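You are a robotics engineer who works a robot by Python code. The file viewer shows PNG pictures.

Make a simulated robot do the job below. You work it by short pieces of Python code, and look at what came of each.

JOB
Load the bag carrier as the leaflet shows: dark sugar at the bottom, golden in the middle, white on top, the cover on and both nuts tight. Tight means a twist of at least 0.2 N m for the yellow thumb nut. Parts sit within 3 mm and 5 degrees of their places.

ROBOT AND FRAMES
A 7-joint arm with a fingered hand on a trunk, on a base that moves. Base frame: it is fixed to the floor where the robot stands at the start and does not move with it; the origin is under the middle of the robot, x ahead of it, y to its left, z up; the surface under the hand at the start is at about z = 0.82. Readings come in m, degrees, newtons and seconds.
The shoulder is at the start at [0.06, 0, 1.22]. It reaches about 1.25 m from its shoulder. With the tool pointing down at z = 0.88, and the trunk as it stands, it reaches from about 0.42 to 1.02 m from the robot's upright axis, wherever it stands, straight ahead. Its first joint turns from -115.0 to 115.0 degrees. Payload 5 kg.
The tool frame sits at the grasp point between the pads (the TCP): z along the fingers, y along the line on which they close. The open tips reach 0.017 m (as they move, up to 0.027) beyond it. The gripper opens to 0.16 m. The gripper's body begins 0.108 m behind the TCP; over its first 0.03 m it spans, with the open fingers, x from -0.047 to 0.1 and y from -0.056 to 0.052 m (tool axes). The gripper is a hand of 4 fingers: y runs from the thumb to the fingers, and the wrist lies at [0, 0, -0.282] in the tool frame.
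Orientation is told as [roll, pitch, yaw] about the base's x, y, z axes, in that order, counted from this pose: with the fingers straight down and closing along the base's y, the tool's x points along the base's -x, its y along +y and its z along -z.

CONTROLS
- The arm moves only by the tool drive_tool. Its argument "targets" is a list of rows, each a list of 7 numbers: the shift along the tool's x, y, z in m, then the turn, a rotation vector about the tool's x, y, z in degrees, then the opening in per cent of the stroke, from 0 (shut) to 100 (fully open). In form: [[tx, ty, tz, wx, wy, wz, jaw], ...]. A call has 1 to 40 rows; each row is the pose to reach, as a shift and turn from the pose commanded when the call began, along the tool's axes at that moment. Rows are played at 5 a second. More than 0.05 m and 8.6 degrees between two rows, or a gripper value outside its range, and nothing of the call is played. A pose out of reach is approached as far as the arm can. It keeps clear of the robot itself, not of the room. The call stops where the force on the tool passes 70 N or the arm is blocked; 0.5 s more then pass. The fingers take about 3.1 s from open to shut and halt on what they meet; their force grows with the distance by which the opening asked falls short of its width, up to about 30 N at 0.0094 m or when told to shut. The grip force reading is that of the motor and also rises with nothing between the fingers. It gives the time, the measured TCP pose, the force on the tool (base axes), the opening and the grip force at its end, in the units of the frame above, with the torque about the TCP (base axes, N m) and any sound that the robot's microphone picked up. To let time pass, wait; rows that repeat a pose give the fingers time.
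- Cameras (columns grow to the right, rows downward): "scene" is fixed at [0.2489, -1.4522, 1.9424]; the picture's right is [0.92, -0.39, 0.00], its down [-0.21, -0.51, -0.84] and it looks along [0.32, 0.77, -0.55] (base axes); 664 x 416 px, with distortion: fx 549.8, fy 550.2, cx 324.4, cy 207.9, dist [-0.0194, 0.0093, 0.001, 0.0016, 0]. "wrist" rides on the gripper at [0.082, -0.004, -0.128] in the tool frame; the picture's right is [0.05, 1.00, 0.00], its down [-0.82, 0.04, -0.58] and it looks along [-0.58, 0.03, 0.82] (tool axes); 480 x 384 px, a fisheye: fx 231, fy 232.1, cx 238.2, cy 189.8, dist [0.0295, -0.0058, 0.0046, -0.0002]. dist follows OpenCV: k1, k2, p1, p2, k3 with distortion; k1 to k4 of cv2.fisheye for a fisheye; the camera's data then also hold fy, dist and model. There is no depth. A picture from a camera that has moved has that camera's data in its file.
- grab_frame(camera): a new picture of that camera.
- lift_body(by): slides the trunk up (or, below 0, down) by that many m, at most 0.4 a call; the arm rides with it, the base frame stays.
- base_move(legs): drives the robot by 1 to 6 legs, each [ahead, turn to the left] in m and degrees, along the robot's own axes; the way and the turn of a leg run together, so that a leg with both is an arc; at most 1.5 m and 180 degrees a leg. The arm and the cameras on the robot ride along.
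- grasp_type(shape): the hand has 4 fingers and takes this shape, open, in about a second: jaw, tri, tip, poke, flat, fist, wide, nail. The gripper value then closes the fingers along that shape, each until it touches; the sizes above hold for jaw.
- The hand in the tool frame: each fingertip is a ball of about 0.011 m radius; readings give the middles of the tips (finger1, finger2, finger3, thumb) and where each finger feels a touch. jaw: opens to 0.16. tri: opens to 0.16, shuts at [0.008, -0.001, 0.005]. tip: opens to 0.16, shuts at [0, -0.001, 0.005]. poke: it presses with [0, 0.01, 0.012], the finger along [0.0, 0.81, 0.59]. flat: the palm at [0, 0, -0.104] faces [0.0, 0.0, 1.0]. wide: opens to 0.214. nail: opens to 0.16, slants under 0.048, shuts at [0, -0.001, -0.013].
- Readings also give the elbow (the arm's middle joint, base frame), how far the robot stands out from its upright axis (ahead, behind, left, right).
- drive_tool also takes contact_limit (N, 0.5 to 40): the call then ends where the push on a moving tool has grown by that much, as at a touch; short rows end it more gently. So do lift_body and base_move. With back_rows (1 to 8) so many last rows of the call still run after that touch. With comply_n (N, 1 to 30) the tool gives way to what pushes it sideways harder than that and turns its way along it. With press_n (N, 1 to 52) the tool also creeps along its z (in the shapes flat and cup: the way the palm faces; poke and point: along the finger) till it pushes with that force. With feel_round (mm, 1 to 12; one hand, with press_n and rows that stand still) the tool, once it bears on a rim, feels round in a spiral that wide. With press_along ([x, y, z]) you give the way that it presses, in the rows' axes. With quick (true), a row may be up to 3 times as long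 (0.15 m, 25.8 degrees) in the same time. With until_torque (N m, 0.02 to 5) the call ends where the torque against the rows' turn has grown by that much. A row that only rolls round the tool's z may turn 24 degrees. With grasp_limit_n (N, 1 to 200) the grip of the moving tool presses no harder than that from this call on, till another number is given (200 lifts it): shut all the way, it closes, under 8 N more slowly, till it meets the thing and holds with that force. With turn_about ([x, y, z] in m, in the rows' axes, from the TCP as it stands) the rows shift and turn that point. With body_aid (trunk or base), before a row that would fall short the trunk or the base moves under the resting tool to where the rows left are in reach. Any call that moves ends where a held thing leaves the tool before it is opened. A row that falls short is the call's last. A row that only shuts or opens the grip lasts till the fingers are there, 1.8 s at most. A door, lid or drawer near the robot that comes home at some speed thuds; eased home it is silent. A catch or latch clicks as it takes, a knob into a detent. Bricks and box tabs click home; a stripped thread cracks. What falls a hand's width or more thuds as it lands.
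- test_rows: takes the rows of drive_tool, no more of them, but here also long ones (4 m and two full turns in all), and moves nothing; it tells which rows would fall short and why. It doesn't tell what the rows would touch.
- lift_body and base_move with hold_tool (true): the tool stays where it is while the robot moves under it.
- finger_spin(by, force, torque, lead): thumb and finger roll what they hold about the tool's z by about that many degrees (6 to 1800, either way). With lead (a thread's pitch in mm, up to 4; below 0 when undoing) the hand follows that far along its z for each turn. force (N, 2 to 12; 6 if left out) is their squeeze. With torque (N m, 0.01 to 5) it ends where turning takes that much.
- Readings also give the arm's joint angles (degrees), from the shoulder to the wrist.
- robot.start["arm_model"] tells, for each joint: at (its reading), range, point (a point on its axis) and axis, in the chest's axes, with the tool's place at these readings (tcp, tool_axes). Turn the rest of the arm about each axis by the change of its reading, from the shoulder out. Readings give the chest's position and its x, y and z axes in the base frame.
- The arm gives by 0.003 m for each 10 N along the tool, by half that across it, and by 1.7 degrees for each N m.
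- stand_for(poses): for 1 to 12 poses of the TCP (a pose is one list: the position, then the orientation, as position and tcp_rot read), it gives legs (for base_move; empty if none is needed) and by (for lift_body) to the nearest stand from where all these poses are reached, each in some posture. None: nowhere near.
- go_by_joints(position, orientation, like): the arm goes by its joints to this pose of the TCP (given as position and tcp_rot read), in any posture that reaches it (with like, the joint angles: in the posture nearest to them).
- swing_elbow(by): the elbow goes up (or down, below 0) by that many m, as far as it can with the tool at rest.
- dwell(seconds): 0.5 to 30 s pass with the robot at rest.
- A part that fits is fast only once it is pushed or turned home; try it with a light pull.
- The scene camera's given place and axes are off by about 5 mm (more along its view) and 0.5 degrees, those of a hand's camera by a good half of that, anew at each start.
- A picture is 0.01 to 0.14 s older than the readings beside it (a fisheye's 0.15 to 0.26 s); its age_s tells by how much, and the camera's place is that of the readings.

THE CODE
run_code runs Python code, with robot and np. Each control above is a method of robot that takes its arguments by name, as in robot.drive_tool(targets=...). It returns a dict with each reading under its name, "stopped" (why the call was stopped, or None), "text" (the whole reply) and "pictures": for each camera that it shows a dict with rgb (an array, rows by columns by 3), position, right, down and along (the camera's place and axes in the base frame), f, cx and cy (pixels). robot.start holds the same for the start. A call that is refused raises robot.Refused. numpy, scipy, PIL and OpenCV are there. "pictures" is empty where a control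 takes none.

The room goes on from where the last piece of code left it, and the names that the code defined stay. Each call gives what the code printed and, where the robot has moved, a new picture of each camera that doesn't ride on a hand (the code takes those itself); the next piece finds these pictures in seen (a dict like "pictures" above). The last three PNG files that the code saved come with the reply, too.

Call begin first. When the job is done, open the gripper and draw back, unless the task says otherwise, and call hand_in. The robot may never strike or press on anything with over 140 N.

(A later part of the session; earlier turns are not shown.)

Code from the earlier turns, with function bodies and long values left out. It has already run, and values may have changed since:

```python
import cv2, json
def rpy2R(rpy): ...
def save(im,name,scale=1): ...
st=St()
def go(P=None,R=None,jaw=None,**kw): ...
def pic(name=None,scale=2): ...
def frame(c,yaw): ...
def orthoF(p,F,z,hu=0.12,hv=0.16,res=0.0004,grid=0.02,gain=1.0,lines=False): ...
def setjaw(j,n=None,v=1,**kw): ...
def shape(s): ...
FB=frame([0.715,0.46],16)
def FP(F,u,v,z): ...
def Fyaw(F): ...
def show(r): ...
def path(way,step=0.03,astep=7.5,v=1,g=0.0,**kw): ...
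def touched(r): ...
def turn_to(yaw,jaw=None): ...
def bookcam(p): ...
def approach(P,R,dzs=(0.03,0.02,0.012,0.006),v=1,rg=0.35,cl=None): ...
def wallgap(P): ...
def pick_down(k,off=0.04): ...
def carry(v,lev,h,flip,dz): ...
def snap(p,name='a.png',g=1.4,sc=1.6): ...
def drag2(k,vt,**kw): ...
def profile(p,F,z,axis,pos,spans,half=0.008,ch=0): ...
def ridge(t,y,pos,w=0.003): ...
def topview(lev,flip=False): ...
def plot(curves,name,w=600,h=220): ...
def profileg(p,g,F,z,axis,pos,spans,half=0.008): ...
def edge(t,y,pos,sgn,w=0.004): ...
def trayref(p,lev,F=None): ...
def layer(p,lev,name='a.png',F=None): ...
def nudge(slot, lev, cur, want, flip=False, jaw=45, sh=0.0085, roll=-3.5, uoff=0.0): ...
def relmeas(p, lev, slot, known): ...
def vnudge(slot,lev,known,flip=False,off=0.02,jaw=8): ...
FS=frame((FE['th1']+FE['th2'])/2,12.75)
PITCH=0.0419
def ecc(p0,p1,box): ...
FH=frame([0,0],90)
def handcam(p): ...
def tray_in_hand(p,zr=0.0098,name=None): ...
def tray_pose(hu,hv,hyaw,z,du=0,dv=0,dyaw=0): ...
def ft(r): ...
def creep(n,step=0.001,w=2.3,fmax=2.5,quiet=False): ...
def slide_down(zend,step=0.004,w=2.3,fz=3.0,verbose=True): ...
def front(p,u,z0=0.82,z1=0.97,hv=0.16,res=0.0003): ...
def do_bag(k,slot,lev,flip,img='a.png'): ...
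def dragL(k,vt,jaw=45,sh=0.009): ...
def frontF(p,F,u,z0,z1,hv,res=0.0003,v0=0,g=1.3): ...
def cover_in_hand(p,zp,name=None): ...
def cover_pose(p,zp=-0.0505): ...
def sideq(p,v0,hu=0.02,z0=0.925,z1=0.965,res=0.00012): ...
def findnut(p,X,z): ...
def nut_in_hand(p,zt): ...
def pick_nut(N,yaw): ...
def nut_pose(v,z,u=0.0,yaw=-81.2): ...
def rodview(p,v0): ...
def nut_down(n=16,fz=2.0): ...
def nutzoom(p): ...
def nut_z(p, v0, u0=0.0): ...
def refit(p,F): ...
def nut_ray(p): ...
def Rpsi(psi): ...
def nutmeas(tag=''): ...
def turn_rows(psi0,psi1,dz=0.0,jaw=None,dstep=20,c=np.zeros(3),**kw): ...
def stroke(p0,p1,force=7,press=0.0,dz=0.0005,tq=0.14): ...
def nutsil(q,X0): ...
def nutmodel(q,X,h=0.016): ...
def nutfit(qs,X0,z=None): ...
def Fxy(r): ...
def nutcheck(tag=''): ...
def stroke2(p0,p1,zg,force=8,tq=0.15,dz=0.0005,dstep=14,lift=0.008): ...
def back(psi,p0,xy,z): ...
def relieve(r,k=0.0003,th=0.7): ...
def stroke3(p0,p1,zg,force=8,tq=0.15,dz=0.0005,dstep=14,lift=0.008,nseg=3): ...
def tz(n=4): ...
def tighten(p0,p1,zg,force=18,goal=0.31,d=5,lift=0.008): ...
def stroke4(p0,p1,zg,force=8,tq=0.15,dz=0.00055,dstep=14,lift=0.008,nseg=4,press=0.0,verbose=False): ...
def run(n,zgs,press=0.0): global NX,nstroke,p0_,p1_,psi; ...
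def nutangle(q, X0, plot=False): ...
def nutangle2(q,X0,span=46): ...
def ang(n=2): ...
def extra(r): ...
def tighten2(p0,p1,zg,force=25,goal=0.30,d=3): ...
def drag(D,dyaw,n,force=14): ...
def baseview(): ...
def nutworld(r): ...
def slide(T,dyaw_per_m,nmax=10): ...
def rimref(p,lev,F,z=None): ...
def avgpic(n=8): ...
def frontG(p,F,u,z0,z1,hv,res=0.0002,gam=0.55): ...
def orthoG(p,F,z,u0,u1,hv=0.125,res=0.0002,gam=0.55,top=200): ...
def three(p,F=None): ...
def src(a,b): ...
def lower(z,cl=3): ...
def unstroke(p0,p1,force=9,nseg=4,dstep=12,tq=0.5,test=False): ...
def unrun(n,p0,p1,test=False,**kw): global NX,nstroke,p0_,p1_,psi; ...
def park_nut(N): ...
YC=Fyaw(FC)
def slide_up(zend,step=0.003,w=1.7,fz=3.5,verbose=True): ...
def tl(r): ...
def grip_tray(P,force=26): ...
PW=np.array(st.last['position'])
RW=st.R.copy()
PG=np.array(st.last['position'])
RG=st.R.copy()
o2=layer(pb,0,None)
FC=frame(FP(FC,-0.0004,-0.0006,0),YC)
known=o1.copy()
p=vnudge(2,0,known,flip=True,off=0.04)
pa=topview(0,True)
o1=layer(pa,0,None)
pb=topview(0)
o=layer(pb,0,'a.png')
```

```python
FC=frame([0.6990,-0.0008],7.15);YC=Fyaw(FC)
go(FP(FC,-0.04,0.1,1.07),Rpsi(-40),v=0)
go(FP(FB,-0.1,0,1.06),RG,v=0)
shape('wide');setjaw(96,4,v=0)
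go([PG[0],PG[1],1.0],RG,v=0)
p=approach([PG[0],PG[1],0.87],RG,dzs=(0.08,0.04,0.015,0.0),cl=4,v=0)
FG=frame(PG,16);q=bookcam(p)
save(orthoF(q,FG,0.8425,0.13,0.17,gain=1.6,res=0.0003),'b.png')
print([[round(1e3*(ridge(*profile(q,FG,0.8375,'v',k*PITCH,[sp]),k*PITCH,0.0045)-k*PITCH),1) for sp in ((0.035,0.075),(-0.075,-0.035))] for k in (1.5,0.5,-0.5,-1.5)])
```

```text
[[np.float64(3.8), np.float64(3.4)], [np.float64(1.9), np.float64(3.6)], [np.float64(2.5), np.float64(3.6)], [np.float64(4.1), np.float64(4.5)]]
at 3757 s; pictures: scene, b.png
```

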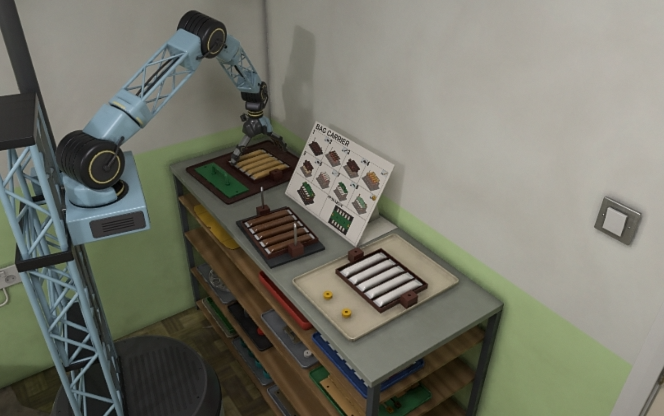

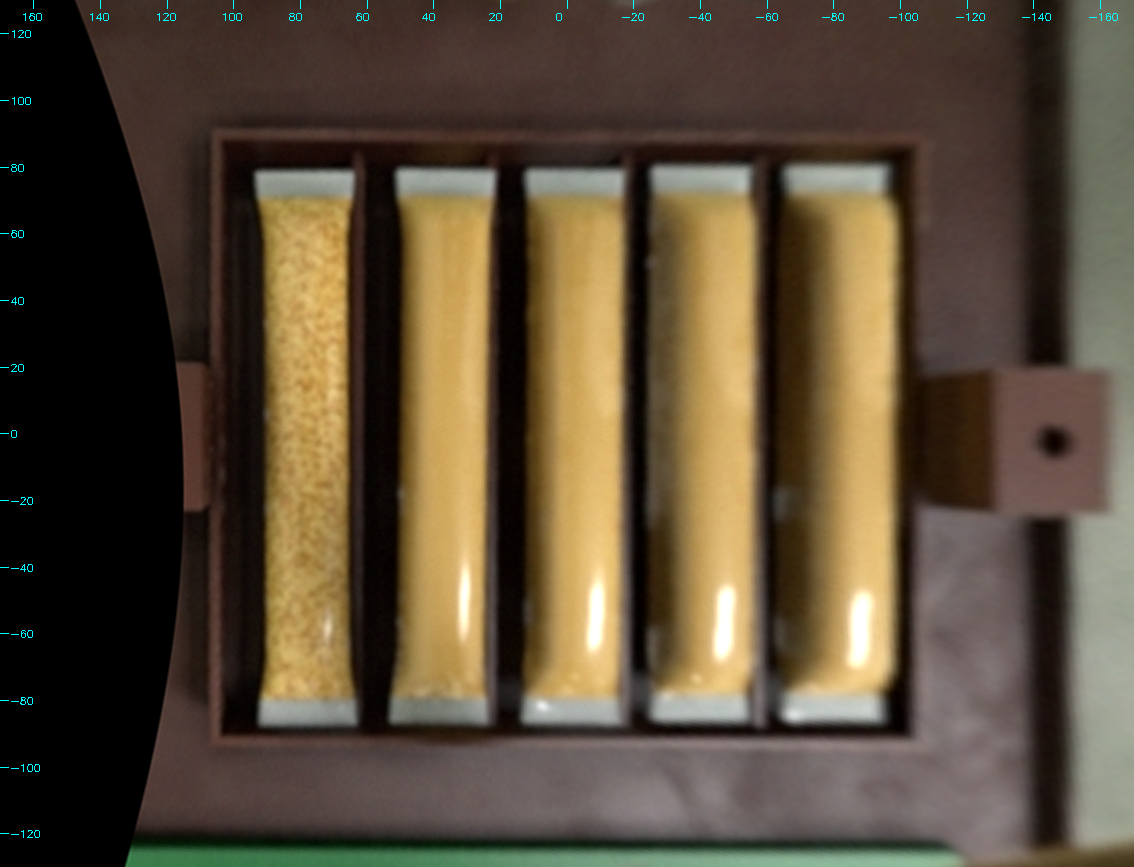

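```python
def tray_check(p,zr,name='b.png'):
    q=handcam(p)
    a=orthoF(q,FH,zr,0.11,0.125,gain=1.8,res=0.00025,grid=0.02)
    for v in (0.1075,-0.1075): cv2.line(a,(int((0.125-v)/0.00025),0),(int((0.125-v)/0.00025),60),(0,255,255),1);cv2.line(a,(int((0.125-v)/0.00025),820),(int((0.125-v)/0.00025),880),(0,255,255),1)
    for u in (0.093,-0.093):
        for x in (0,940): cv2.line(a,(x,int((0.11-u)/0.00025)),(x+60,int((0.11-u)/0.00025)),(0,255,255),1)
    b=orthoF(q,frame(FP(FH,0,-0.124,0),90),zr+0.0145,0.11,0.03,gain=1.8,res=0.00025,grid=0.01)
    save(np.hstack([a,b]),name)
grip_tray(np.array([PG[0],PG[1],0.8345])+FB[2]*0.0005)
ok=slide_up(0.846,0.002,w=4.3,fz=4.5);print(tl(st.last))
assert ok and len(touched(st.last))==4
go(st.P+[0,0,0.03],v=0,step=0.006);r=robot.dwell(seconds=0.8);print(tl(r))
zr=-np.mean([t[2] for t in r['touch']]);pTG=pic();tray_check(pTG,zr);print(zr)
```

```text
at [0.7798 0.4888 0.8342] z 0.8349 F(u,v,z) [-0.5  0.3  0.2] T(u,v,z) [-0.01  0.01  0.  ] []
   [0.7801, 0.4891, 0.8351] w 0.1923 f 8.3 F [-0.55, 0.27, 0.64] touch [[0.0305, 0.0919, -0.0077], [0.0003, 0.0915, -0.0074], [-0.0301, 0.092, -0.0072], [-0.0001, -0.0932, -0.0089]] 
   [0.781, 0.4881, 0.8347] w 0.1905 f 26.4 F [-0.23, -0.05, 2.7] touch [[0.0301, 0.0922, -0.0068], [0.0007, 0.0917, -0.0069], [-0.0297, 0.0916, -0.0075], [-0.0003, -0.094, -0.0063]] 
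z 0.8347 F(u,v,z) [-0.2 -0.   2.7] T(u,v,z) [-0.03  0.15 -0.04] ([-6.8, -6.9, -7.5, -6.3], [-0.6, -1.1, -1.5, -3.7])
  cmd 0.8365 z 0.8351 F(u,v,z) [ 0.  -0.7 -0.9] T(u,v,z) [ 0.02  0.08 -0.01] 0.1892 
  cmd 0.8385 z 0.8377 F(u,v,z) [-0.2 -0.3 -4.2] T(u,v,z) [ 0.03 -0.01  0.01] 0.1891 
  cmd 0.8405 z 0.8383 F(u,v,z) [-0.3 -0.4 -4.4] T(u,v,z) [ 0.01 -0.02  0.03] 0.1901 
  cmd 0.8425 z 0.8410 F(u,v,z) [-0.  -0.3 -4.4] T(u,v,z) [ 0.02 -0.02  0.01] 0.1901 
  cmd 0.8445 z 0.8440 F(u,v,z) [-0.2 -0.1 -4.2] T(u,v,z) [ 0.02 -0.02 -0.02] 0.1901 
  cmd 0.8460 z 0.8445 F(u,v,z) [-0.  -0.4 -3.9] T(u,v,z) [-0.01 -0.06  0.01] 0.1901 
([-5.4, -6.1, -5.6, -6.6], [-1.3, -0.9, -1.6, -3.7])
([-5.7, -6.6, -6.1, -6.0], [-1.3, -0.9, -1.6, -3.7])
0.0060999999999999995
at 3780 s; pictures: scene, b.png
```

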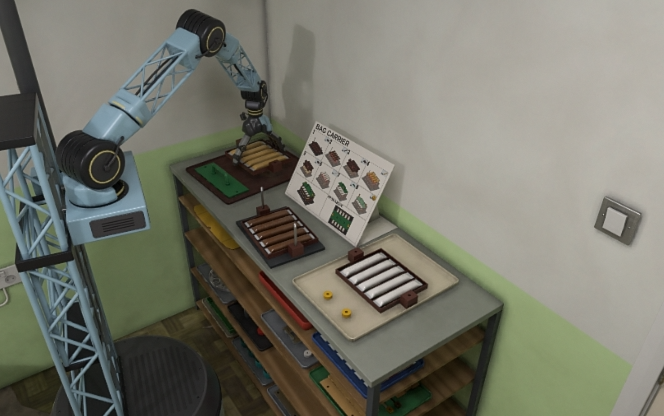

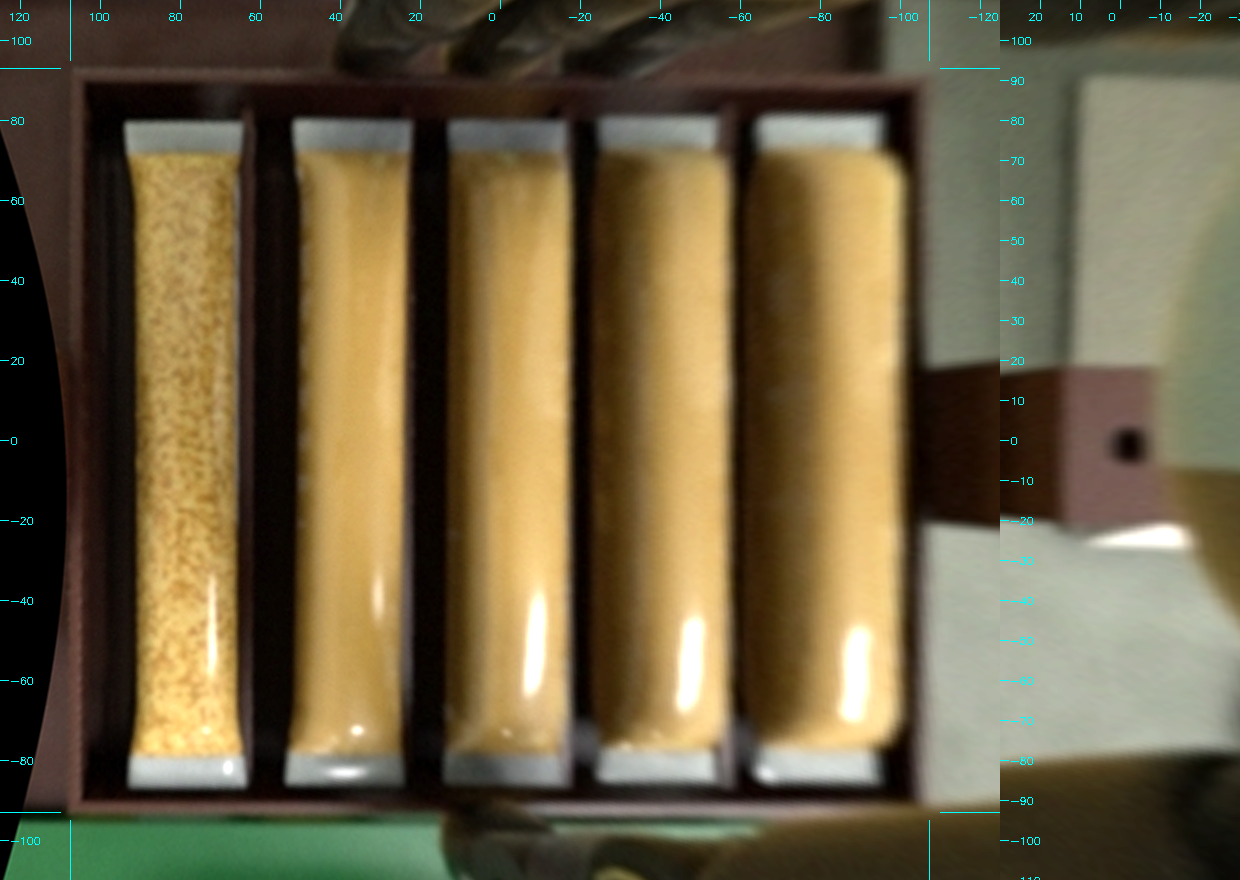

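```python
TH=(-0.0006,0.0008,-0.38)
P,R=tray_pose(*TH,0.971)
r=path([([st.P[0],st.P[1],0.99],None,None),(FP(FB,-0.09,0.01,0.995),None,None),([0.66,0.2,0.995],None,None),([P[0],P[1],0.995],R,None)],step=0.02,astep=1.5,v=0);print(r['stopped'],tl(r))
assert not r['stopped']
p=approach(P,R,(0.02,0.014,0.009,0.004,0),v=1,rg=0.25,cl=4)
show(st.last)
ok=slide_down(0.957,0.0015,w=4.3,fz=2.5)
if ok: ok=slide_down(0.922,0.009,w=4.3)
show(st.last)
```

```text
None ([-5.0, -6.0, -6.0, -5.8], [-1.3, -0.9, -1.6, -3.7])
  err [1.1 2.  0.5] [-0.13  0.15 -0.  ]
  err [-0.4 -0.6 -0.4] [ 0.22 -0.06  0.06]
  err [-0.1 -0.6  0.2] [ 0.22 -0.07  0.11]
  err [-0.7 -1.5 -0.5] [ 0.21 -0.03  0.09]
  err [-0.2 -1.1  0.2] [ 0.2  -0.11  0.1 ]
   [0.7003, -0.0025, 0.9712] w 0.1903 f 26.2 F [0.0, 0.13, -4.2] touch [[0.0293, 0.0927, -0.0056], [0.0001, 0.0925, -0.0057], [-0.0301, 0.0918, -0.006], [0.0002, -0.0945, -0.0049]] 
  cmd 0.9696 z 0.9700 F(u,v,z) [-0.1 -0.3 -4.2] T(u,v,z) [0.04 0.   0.02] 
  cmd 0.9681 z 0.9674 F(u,v,z) [-0.2 -0.7 -4.4] T(u,v,z) [-0.02  0.01 -0.02] 
  cmd 0.9666 z 0.9648 F(u,v,z) [-0.1 -0.2 -3.7] T(u,v,z) [-0.02  0.   -0.01] 
  cmd 0.9651 z 0.9645 F(u,v,z) [ 0.4  2.5 -0.8] T(u,v,z) [-0.02 -0.04  0.  ] 
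   [0.6981, -0.0037, 0.9645] w 0.1894 f 25.5 F [0.09, 2.55, -0.78] touch [[0.0296, 0.0916, -0.0062], [-0.0006, 0.0916, -0.006], [-0.0297, 0.092, -0.0055], [0.0003, -0.0941, -0.005]]
at 3799 s; pictures: scene
```

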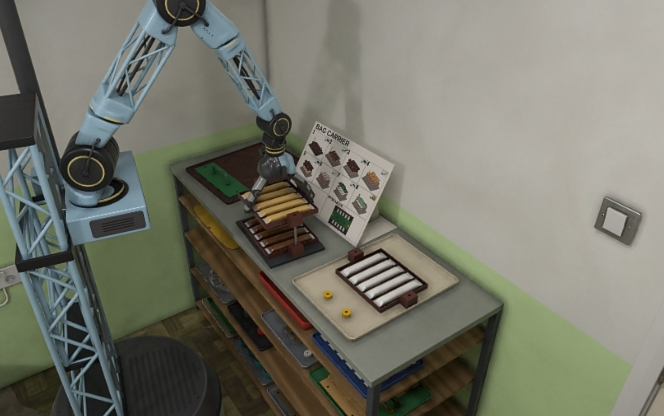

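```python
go(st.P+FC[2]*0.0012,v=0);st.last=robot.dwell(seconds=0.6);print(ft(st.last),st.last['position'])
ok=slide_down(0.957,0.001,w=4.3,fz=3.5)
if ok: ok=slide_down(0.885,0.008,w=4.3)
if ok: ok=slide_down(0.872,0.001,w=4.3,fz=4.6)
show(st.last)
```

```text
z 0.9645 F(u,v,z) [-0.4  1.2 -2.7] T(u,v,z) [ 0.03 -0.   -0.01] [0.6983, -0.0034, 0.9645]
  cmd 0.9641 z 0.9637 F(u,v,z) [ 0.  -0.4 -4.1] T(u,v,z) [-0.02 -0.01 -0.01] 
  cmd 0.9631 z 0.9632 F(u,v,z) [ 0.5 -0.1 -4.3] T(u,v,z) [ 0.02 -0.01 -0.03] 
  cmd 0.9621 z 0.9615 F(u,v,z) [-0.5  0.1 -4.1] T(u,v,z) [ 0.01 -0.    0.01] 
  cmd 0.9611 z 0.9591 F(u,v,z) [-0.2 -0.1 -4.2] T(u,v,z) [ 0.   -0.04  0.01] 
  cmd 0.9601 z 0.9591 F(u,v,z) [-0.3  0.2 -4.3] T(u,v,z) [ 0.02 -0.01  0.  ] 
  cmd 0.9591 z 0.9573 F(u,v,z) [-0.1  0.1 -4.2] T(u,v,z) [ 0.02 -0.    0.01] 
  cmd 0.9581 z 0.9585 F(u,v,z) [ 0.1 -0.2 -4.6] T(u,v,z) [-0.   -0.01  0.02] 
  cmd 0.9571 z 0.9571 F(u,v,z) [ 0.6 -0.2 -4.5] T(u,v,z) [-0.01  0.01  0.  ] 
  cmd 0.9570 z 0.9576 F(u,v,z) [ 0.4  0.1 -4.6] T(u,v,z) [-0.01  0.01 -0.01] 
  cmd 0.9490 z 0.9479 F(u,v,z) [-0.1  0.3 -4.6] T(u,v,z) [-0.01 -0.02  0.05] 
  cmd 0.9410 z 0.9395 F(u,v,z) [-0.   0.2 -4.3] T(u,v,z) [-0.01 -0.03  0.02] 
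  cmd 0.9330 z 0.9312 F(u,v,z) [-0.5  0.4 -4. ] T(u,v,z) [ 0.    0.   -0.09] 
  cmd 0.9250 z 0.9219 F(u,v,z) [-0.1 -0.2 -4.6] T(u,v,z) [0.02 0.03 0.01] 
  cmd 0.9170 z 0.9162 F(u,v,z) [ 0.4 -0.2 -4. ] T(u,v,z) [-0.04  0.02 -0.07] 
  cmd 0.9090 z 0.9074 F(u,v,z) [ 1.1 -0.5 -3.9] T(u,v,z) [ 0.04  0.02 -0.1 ] 
  cmd 0.9010 z 0.8999 F(u,v,z) [ 0.4  1.3 -4.4] T(u,v,z) [ 0.04  0.01 -0.07] 
  cmd 0.8930 z 0.8931 F(u,v,z) [ 0.1  0.1 -4. ] T(u,v,z) [-0.   -0.01 -0.01] 
  cmd 0.8850 z 0.8841 F(u,v,z) [-0.2 -0.2 -4.5] T(u,v,z) [ 0.02  0.02 -0.01] 
  cmd 0.8840 z 0.8838 F(u,v,z) [-0.  -0.1 -4.1] T(u,v,z) [ 0.03 -0.03  0.03] 
  cmd 0.8830 z 0.8814 F(u,v,z) [-0.1  0.3 -3.8] T(u,v,z) [-0.02 -0.03 -0.05] 
  cmd 0.8820 z 0.8811 F(u,v,z) [-0.5  0.1 -3.8] T(u,v,z) [-0.04  0.03  0.  ] 
  cmd 0.8810 z 0.8809 F(u,v,z) [ 0.7 -0.5 -0.4] T(u,v,z) [-0.01  0.07  0.  ] 
  cmd 0.8800 z 0.8806 F(u,v,z) [0.9 1.7 3.6] T(u,v,z) [-0.02  0.09 -0.02] 
   [0.7005, -0.0006, 0.8806] w 0.1892 f 26.4 F [0.71, 1.82, 3.58] touch [[0.03, 0.0912, -0.0043], [-0.0001, 0.0908, -0.0049], [-0.03, 0.0916, -0.0047], [-0.0001, -0.0947, -0.0044]]
at 3834 s; pictures: scene
```

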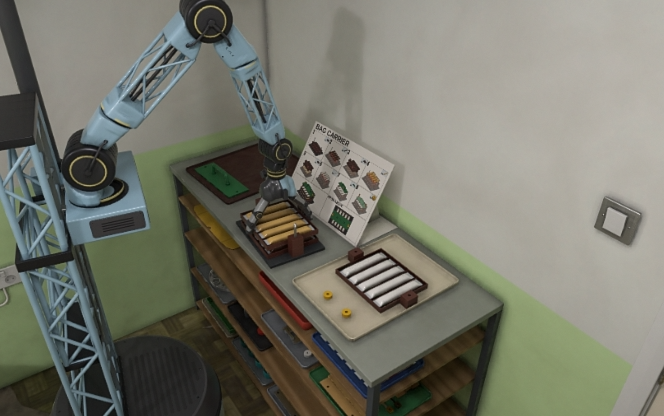

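```python
def release_tray(zup=1.06):
    r=st.last;d=np.clip(Fxy(r)*0.0002,-0.0005,0.0005)
    go(st.P+[d[0],d[1],0.0006],v=0);r=setjaw(96,8,v=0);show(r)
    r=go(st.P+[0,0,0.03],step=0.005,v=0,contact_limit=4);print(r['stopped'])
    go([st.P[0]-0.02,st.P[1],zup],step=0.015,v=0)
    shape('jaw');turn_to(YC)
release_tray()
pb=topview(1);o=layer(pb,1,'a.png')
go(st.P+[0.004,0.004,0.006],v=0);pb=topview(1);o2=layer(pb,1,None)
```

```text
[0.7006, -0.0004, 0.8809] w 0.2048 f 0.1 F [0.0, -0.23, -0.16] touch None 
None
 dividers dv [-1.8 -1.6 -0.5  0.1] lugs u [0.5 1.5]
  slot   83: du -2.8 dv -4.4 ang 0.9 len 171.3 q 72
  slot   41: du -2.2 dv -4.1 ang -0.3 len 171.3 q 73
  slot    0: du -2.0 dv -2.4 ang -0.1 len 171.3 q 75
  slot  -41: du -0.9 dv 0.2 ang 0.2 len 171.5 q 77
  slot  -83: du -0.6 dv 0.6 ang -0.1 len 171.5 q 83
 dividers dv [-1.  -1.  -0.4  0.1] lugs u [-0.4  0.5]
  slot   83: du -2.6 dv -3.7 ang 0.8 len 172.3 q 62
  slot   41: du -2.2 dv -3.7 ang -0.3 len 172.5 q 62
  slot    0: du -1.7 dv -2.6 ang -0.1 len 172.5 q 62
  slot  -41: du -0.7 dv 0.1 ang 0.2 len 172.8 q 69
  slot  -83: du -0.4 dv 0.2 ang -0.1 len 172.8 q 74
at 3854 s; pictures: scene, a.png
```

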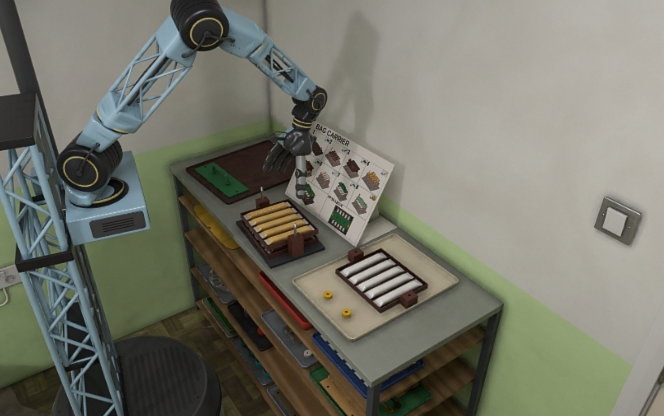

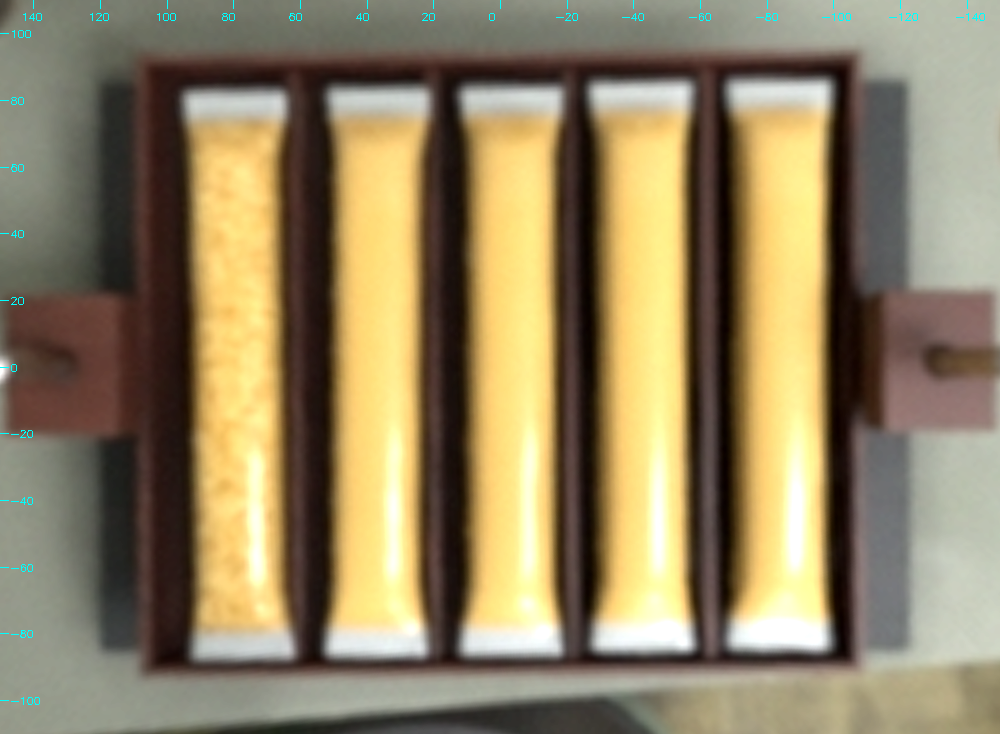

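```python
known=(o+o2)/2
p=vnudge(0,1,known,flip=False,off=0.0)
pb=topview(1);o=layer(pb,1,None);known=o.copy()
p=vnudge(1,1,known,flip=True,off=0.02)
pa=topview(1,True);o1=layer(pa,1,None);known=o1.copy()
p=vnudge(2,1,known,flip=True,off=0.04)
pa=topview(1,True);o1=layer(pa,1,'a.png')
```

```text
[0.6977, -0.0031, 0.9024] w 0.012 f 0.0 F [-0.13, 0.84, 1.94] touch [[0.0295, 0.0099, 0.0144], None, [-0.0297, 0.0115, 0.0135], [0.0, -0.0117, 0.0135]] 
   now [-2.  -2.2  0.2] q 75 (4, 2) [0, 2, 3] 1.94
   now [-1.1 -0.8  0.5] q 72 (4, 2) [0, 3] 1.11
   now [-0.6 -0.1  0.1] q 75 (4, 2) [2, 3] 0.79
   left at [ 1.5 -0.7 -0.2]
 dividers dv [-0.3 -0.2  0.8  1.4] lugs u [-0.1  0.7]
  slot   83: du -2.7 dv -4.0 ang 0.8 len 171.5 q 63
  slot   41: du -2.2 dv -3.9 ang -0.3 len 172.0 q 62
  slot    0: du -0.6 dv -0.6 ang -0.1 len 172.0 q 64
  slot  -41: du -1.0 dv 0.2 ang 0.1 len 172.0 q 71
  slot  -83: du -0.6 dv 0.5 ang -0.1 len 172.0 q 76
   [0.7093, 0.038, 0.9033] w 0.013 f 0.2 F [0.48, 0.26, 2.57] touch [[0.03, 0.0118, 0.0141], [0.0004, 0.0136, 0.0142], None, [0.0003, -0.0123, 0.0133]] 
   now [-2.1 -4.2 -0.3] q 63 (2, 3) [0, 1, 3] 2.57
   now [-0.4 -0.7  0.2] q 61 (2, 3) [0, 2, 3] 3.07
   now [ 0.1 -0.1  0.1] q 65 (2, 3) [0, 2, 3] 3.24
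   left at [-1.4  1.1 -0.2]
 dividers dv [-2.4 -1.2 -0.5 -0.3] lugs u [-0.6 -0. ]
  slot   83: du -2.8 dv -3.7 ang 0.8 len 171.8 q 61
  slot   41: du 0.7 dv -0.2 ang -0.3 len 172.5 q 66
  slot    0: du -0.6 dv -0.4 ang -0.2 len 172.3 q 71
  slot  -41: du -0.9 dv 0.1 ang 0.2 len 172.0 q 78
  slot  -83: du -0.4 dv 0.4 ang -0.0 len 172.3 q 79
   [0.7249, 0.0823, 0.9025] w 0.0123 f 0.1 F [0.03, -0.35, 2.41] touch [None, [0.0008, 0.0105, 0.0136], [-0.0293, 0.0099, 0.0134], [-0.0002, -0.0111, 0.0128]] 
   now [-3.  -4.3  0.9] q 44 (1, 2) [1, 2, 3] 2.41
   now [-2.2  0.   0.6] q 46 (1, 2) [0, 2, 3] 2.05
   now [-0.4  0.1 -0. ] q 42 (1, 2) [0, 2, 3] 1.49
   left at [-0.2 -0.3 -0.5]
 dividers dv [-0.1 -0.1  0.1  0.3] lugs u [0.1 0.5]
  slot   83: du -0.4 dv 0.2 ang -0.7 len 172.8 q 63
  slot   41: du 0.6 dv -0.4 ang -0.2 len 172.8 q 70
  slot    0: du -0.5 dv -0.9 ang -0.2 len 172.8 q 71
  slot  -41: du -0.9 dv -0.3 ang 0.2 len 172.8 q 78
  slot  -83: du -0.3 dv -0.4 ang -0.1 len 172.5 q 82
at 3953 s; pictures: scene, a.png
```

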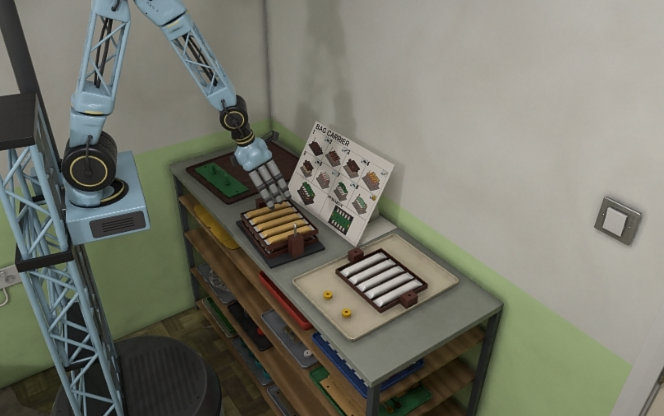

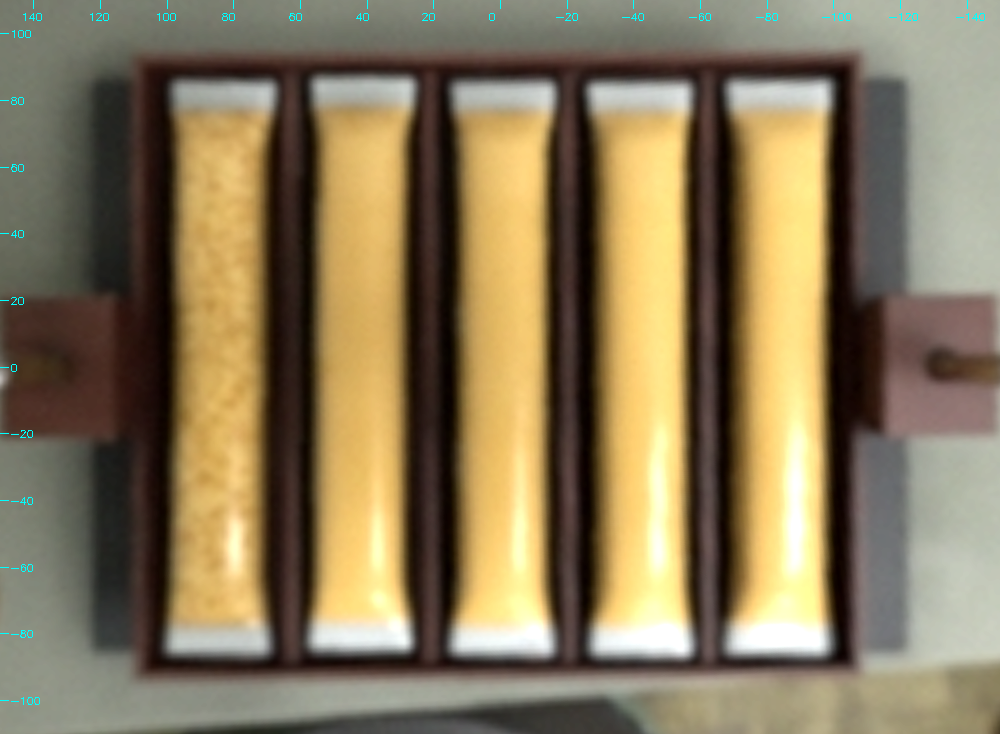

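```python
go(FP(FC,-0.04,0,1.07),rpy2R([0,0,YC-180]),v=0)
go(FP(FC,-0.02,-0.1,1.07),rpy2R([0,0,-120]),v=0)
go(FP(FS,-0.22,0,1.05),RW,v=0)
shape('wide');setjaw(96,4,v=0)
go([PW[0],PW[1],0.99],RW,v=0)
p=approach([PW[0],PW[1],0.87],RW,dzs=(0.08,0.04,0.015,0.0),cl=4,v=0)
FW=frame(PW,12.75);q=bookcam(p)
save(orthoF(q,FW,0.8435,0.13,0.17,gain=1.2,res=0.0003),'b.png')
```

```text
at 3971 s; pictures: scene, b.png
```

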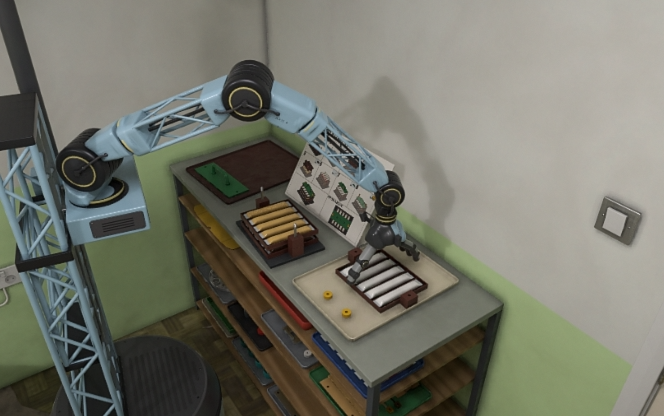

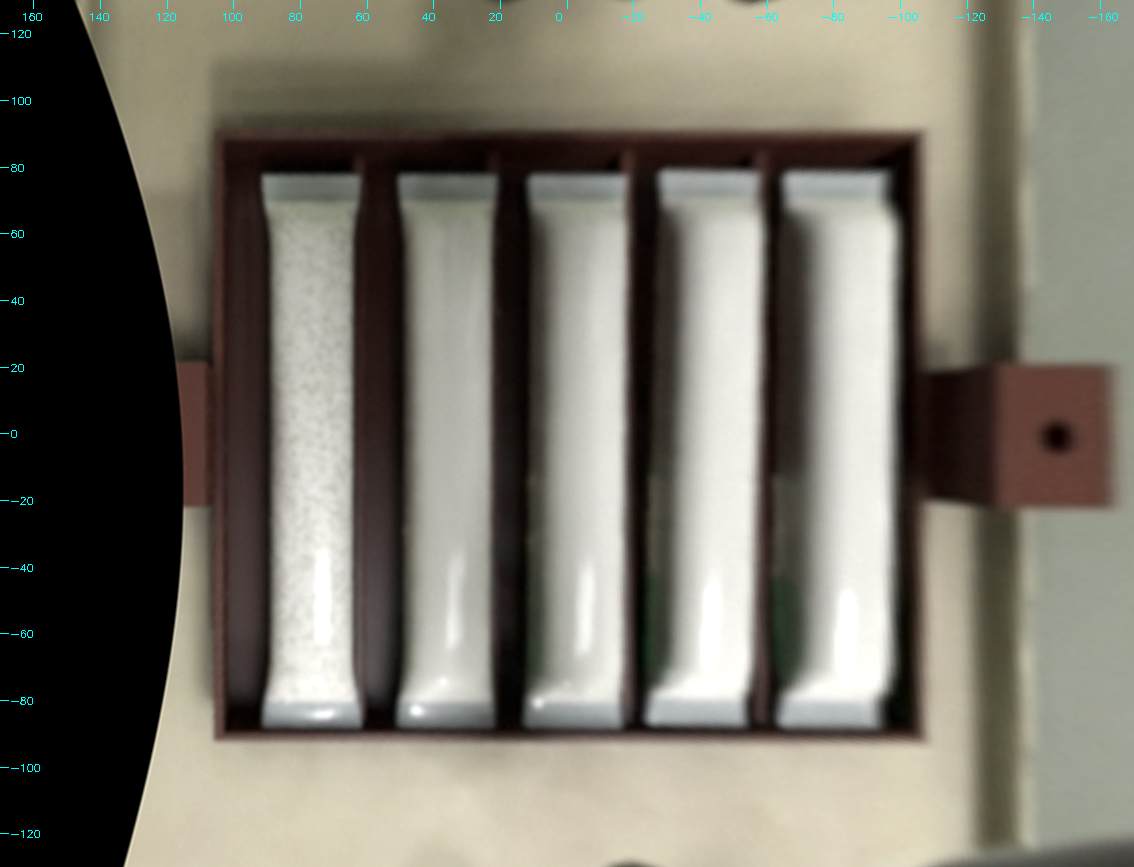

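```python
grip_tray(np.array([PW[0],PW[1],0.8348])-FS[2]*0.001)
ok=slide_up(0.846,0.002,w=4.3,fz=4.5);print(tl(st.last))
assert ok and len(touched(st.last))==4
go(st.P+[0,0,0.03],v=0,step=0.006);r=robot.dwell(seconds=0.8);print(tl(r))
zr=-np.mean([t[2] for t in r['touch']]);pTW=pic();tray_check(pTW,zr);print(zr)
```

```text
at [ 0.9118 -0.3387  0.8363] z 0.8363 F(u,v,z) [-0.1  0.1 -0.3] T(u,v,z) [ 0.02  0.04 -0.02] []
   [0.9131, -0.3374, 0.8365] w 0.1858 f 8.3 F [0.13, -1.51, 2.64] touch [[0.03, 0.0913, -0.005], [0.0005, 0.0929, -0.0059], [-0.0308, 0.0913, -0.0052], [0.0005, -0.0939, -0.0049]] 
   [0.9117, -0.3379, 0.8378] w 0.1841 f 25.7 F [0.59, -0.83, 4.11] touch [[0.0299, 0.0929, -0.0037], [-0.0001, 0.0919, -0.0038], [-0.0293, 0.0926, -0.0044], [0.0003, -0.0932, -0.0032]] 
z 0.8378 F(u,v,z) [ 0.5 -0.9  4.1] T(u,v,z) [-0.03  0.07  0.  ] ([-3.7, -3.8, -4.4, -3.2], [-0.2, 0.0, -0.5, -2.6])
  cmd 0.8368 z 0.8368 F(u,v,z) [0.6 1.4 0.9] T(u,v,z) [-0.01  0.06 -0.01] 0.1837 
  cmd 0.8388 z 0.8382 F(u,v,z) [-0.2 -0.4 -3.4] T(u,v,z) [-0.05  0.09 -0.04] 0.1829 
  cmd 0.8408 z 0.8392 F(u,v,z) [-0.1 -0.3 -4.6] T(u,v,z) [-0.01 -0.03  0.02] 0.1823 
  cmd 0.8428 z 0.8412 F(u,v,z) [-0.1  0.1 -4.4] T(u,v,z) [ 0.02  0.04 -0.02] 0.1823 
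  cmd 0.8448 z 0.8443 F(u,v,z) [ 0.   0.3 -4.4] T(u,v,z) [-0.   -0.01 -0.01] 0.1813 
  cmd 0.8460 z 0.8444 F(u,v,z) [ 0.2 -0.1 -4.3] T(u,v,z) [-0.01 -0.01  0.  ] 0.1813 
([-3.5, -4.7, -3.1, -2.8], [-0.2, 0.0, -0.5, -2.6])
([-3.5, -3.6, -2.8, -3.6], [-0.2, 0.0, -0.5, -2.6])
0.0033750000000000004
at 3994 s; pictures: scene, b.png
```

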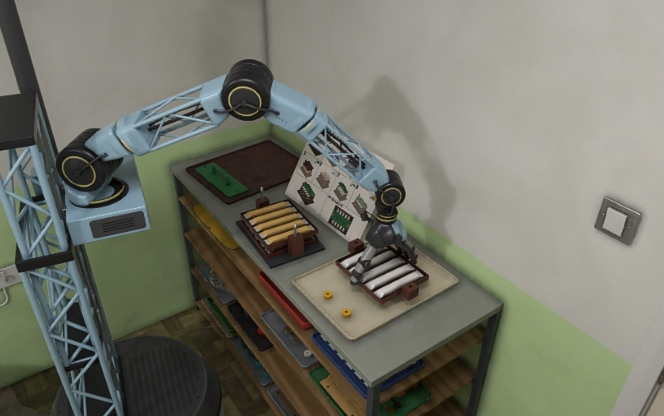

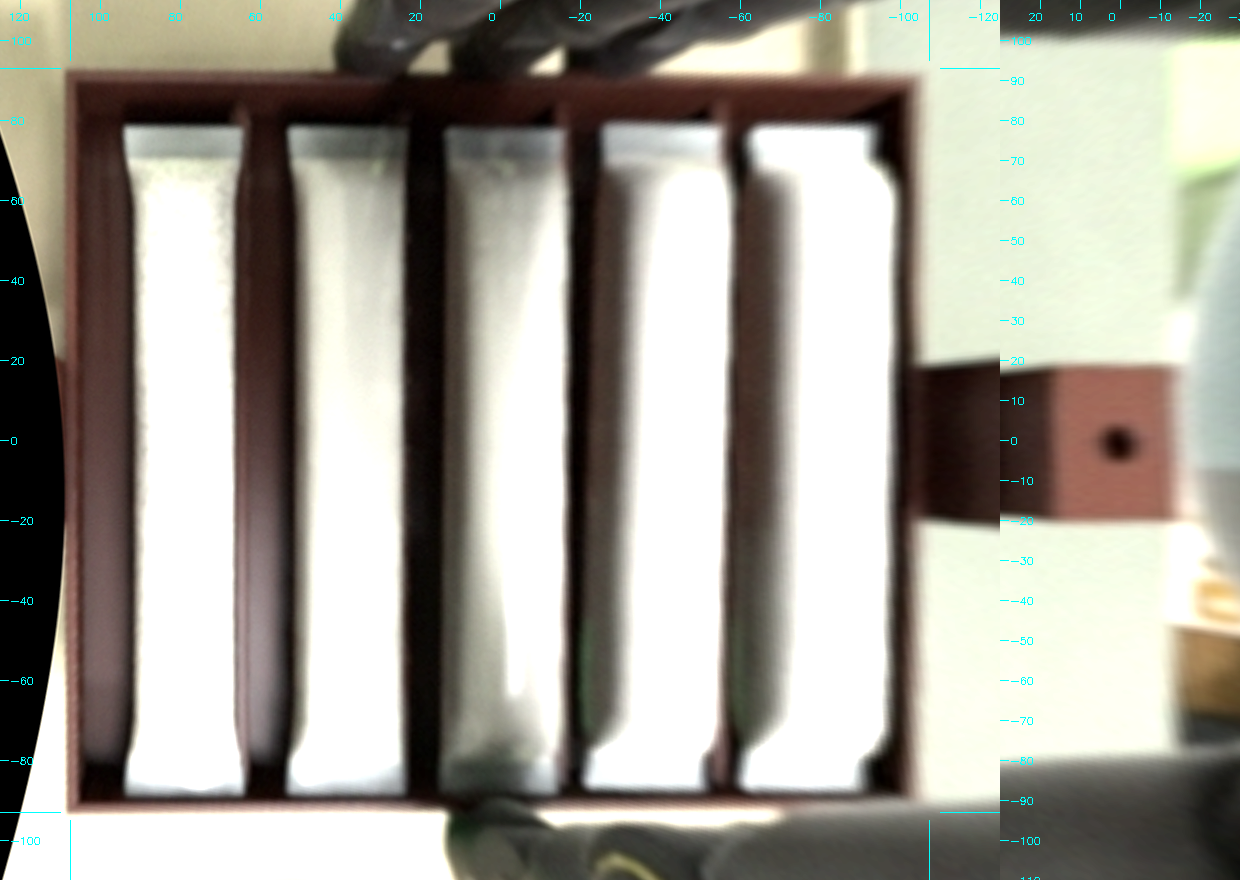

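```python
go([st.P[0],st.P[1],0.845],v=0,step=0.006);st.last=robot.dwell(seconds=0.5)
slide_down(0.826,0.0012,w=4.3,fz=4.3,verbose=False);show(st.last)
r=setjaw(93,7,v=0);r=robot.dwell(seconds=0.5);show(r)
for i in range(12):
    go(st.P-[0,0,0.0007],v=0);r=robot.dwell(seconds=0.5);print('  %.4f'%st.P[2],ft(r),touched(r))
    if r['mean force'][2]>1.2 or r['position'][2]<0.8325: break
for j in (90,87,84,80,70):
    r=setjaw(j,3,v=0,grasp_limit_n=8);s=r['stopped'];r=robot.dwell(seconds=0.5);print(j,ft(r),tl(r),r['grip_width'])
    if r['mean force'][2]>5: go(st.P+[0,0,0.0007],v=0)
    if s or np.linalg.norm(r['mean force'])>12: raise RuntimeError('closing')
```

```text
[0.912, -0.3382, 0.8379] w 0.1824 f 25.7 F [-0.1, 1.66, 2.49] touch [[0.0303, 0.0918, -0.0036], [0.0005, 0.0922, -0.0048], [-0.0311, 0.092, -0.0039], [-0.0002, -0.0941, -0.0033]] 
   [0.9121, -0.3384, 0.8381] w 0.1959 f 0.1 F [-0.31, 0.25, -0.16] touch None 
  0.8347 z 0.8361 F(u,v,z) [0.1 0.1 0.1] T(u,v,z) [-0.03 -0.03 -0.01] []
  0.8340 z 0.8335 F(u,v,z) [ 0.1 -0.2 -0.3] T(u,v,z) [ 0.02 -0.02 -0.01] []
  0.8333 z 0.8332 F(u,v,z) [-0.4  0.1  0.3] T(u,v,z) [ 0.01 -0.04  0.02] []
  0.8326 z 0.8321 F(u,v,z) [ 0.4 -0.3  0.1] T(u,v,z) [ 0.    0.02 -0.02] []
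90 z 0.8321 F(u,v,z) [-0.2 -0.3 -0.1] T(u,v,z) [ 0.01 -0.01 -0.02] ([], [-4.3, -4.4, -3.5, -5.1]) 0.1904
87 z 0.8338 F(u,v,z) [-0.4 -0.9  0.5] T(u,v,z) [-0.    0.07  0.06] ([-9.2, -8.6, -9.2, -8.2], [-1.6, -3.3, -3.0, -5.3]) 0.1887
84 z 0.8341 F(u,v,z) [-0.6 -0.6  0.7] T(u,v,z) [-0.02  0.    0.03] ([-9.0, -9.1, -8.8, -9.1], [-1.9, -1.4, -2.9, -4.3]) 0.1881
80 z 0.8341 F(u,v,z) [-0.6 -0.7  1.1] T(u,v,z) [0.   0.   0.01] ([-9.6, -9.9, -9.0, -9.0], [-1.9, -1.4, -2.9, -4.3]) 0.1881
70 z 0.8343 F(u,v,z) [-0.8 -1.1  1.6] T(u,v,z) [ 0.   -0.06  0.06] ([-8.8, -9.1, -8.6, -8.3], [-1.9, -1.4, -2.9, -4.3]) 0.1867
at 4019 s; pictures: scene
```

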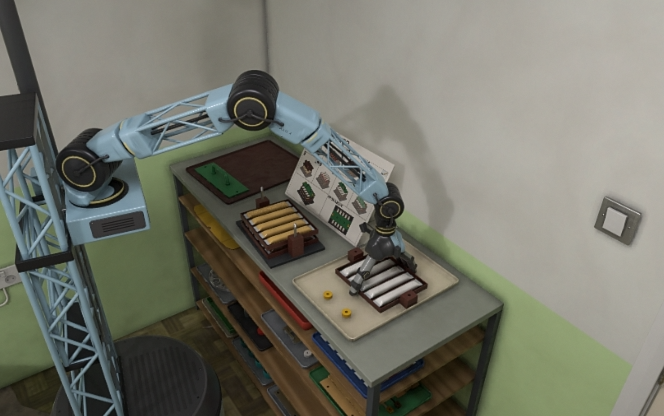

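```python
r=setjaw(70,6,v=0,grasp_limit_n=26);st.last=r=robot.dwell(seconds=0.6);print(ft(r),tl(r))
ok=slide_up(0.845,0.0025,w=4.3,fz=4.5);print(tl(st.last))
assert ok and len(touched(st.last))==4
go(st.P+[0,0,0.03],v=0,step=0.006);r=robot.dwell(seconds=0.8);print(tl(r))
zr=-np.mean([t[2] for t in r['touch']]);pTW=pic();tray_check(pTW,zr);print(zr)
```

```text
z 0.8337 F(u,v,z) [-0.2 -0.9  2.8] T(u,v,z) [0.   0.02 0.03] ([-8.4, -8.2, -8.9, -7.7], [-0.7, -1.8, -1.4, -3.9])
  cmd 0.8351 z 0.8341 F(u,v,z) [-0.2 -0.  -4. ] T(u,v,z) [0.02 0.03 0.  ] 0.1865 
  cmd 0.8376 z 0.8351 F(u,v,z) [ 0.3 -0.6 -4.6] T(u,v,z) [-0.   -0.02  0.01] 0.1868 
  cmd 0.8401 z 0.8399 F(u,v,z) [-0.7  0.2 -3.9] T(u,v,z) [ 0.05 -0.04  0.  ] 0.1868 
  cmd 0.8426 z 0.8413 F(u,v,z) [ 0.  -0.1 -4. ] T(u,v,z) [ 0.    0.02 -0.02] 0.1868 
  cmd 0.8450 z 0.8454 F(u,v,z) [ 0.   0.1 -4.3] T(u,v,z) [-0.02 -0.04  0.02] 0.1868 
([-8.3, -7.6, -8.1, -7.8], [-0.7, -1.8, -1.4, -3.4])
([-8.4, -8.3, -7.0, -7.8], [-0.7, -1.2, -1.4, -3.4])
0.007875
at 4030 s; pictures: scene, b.png
```

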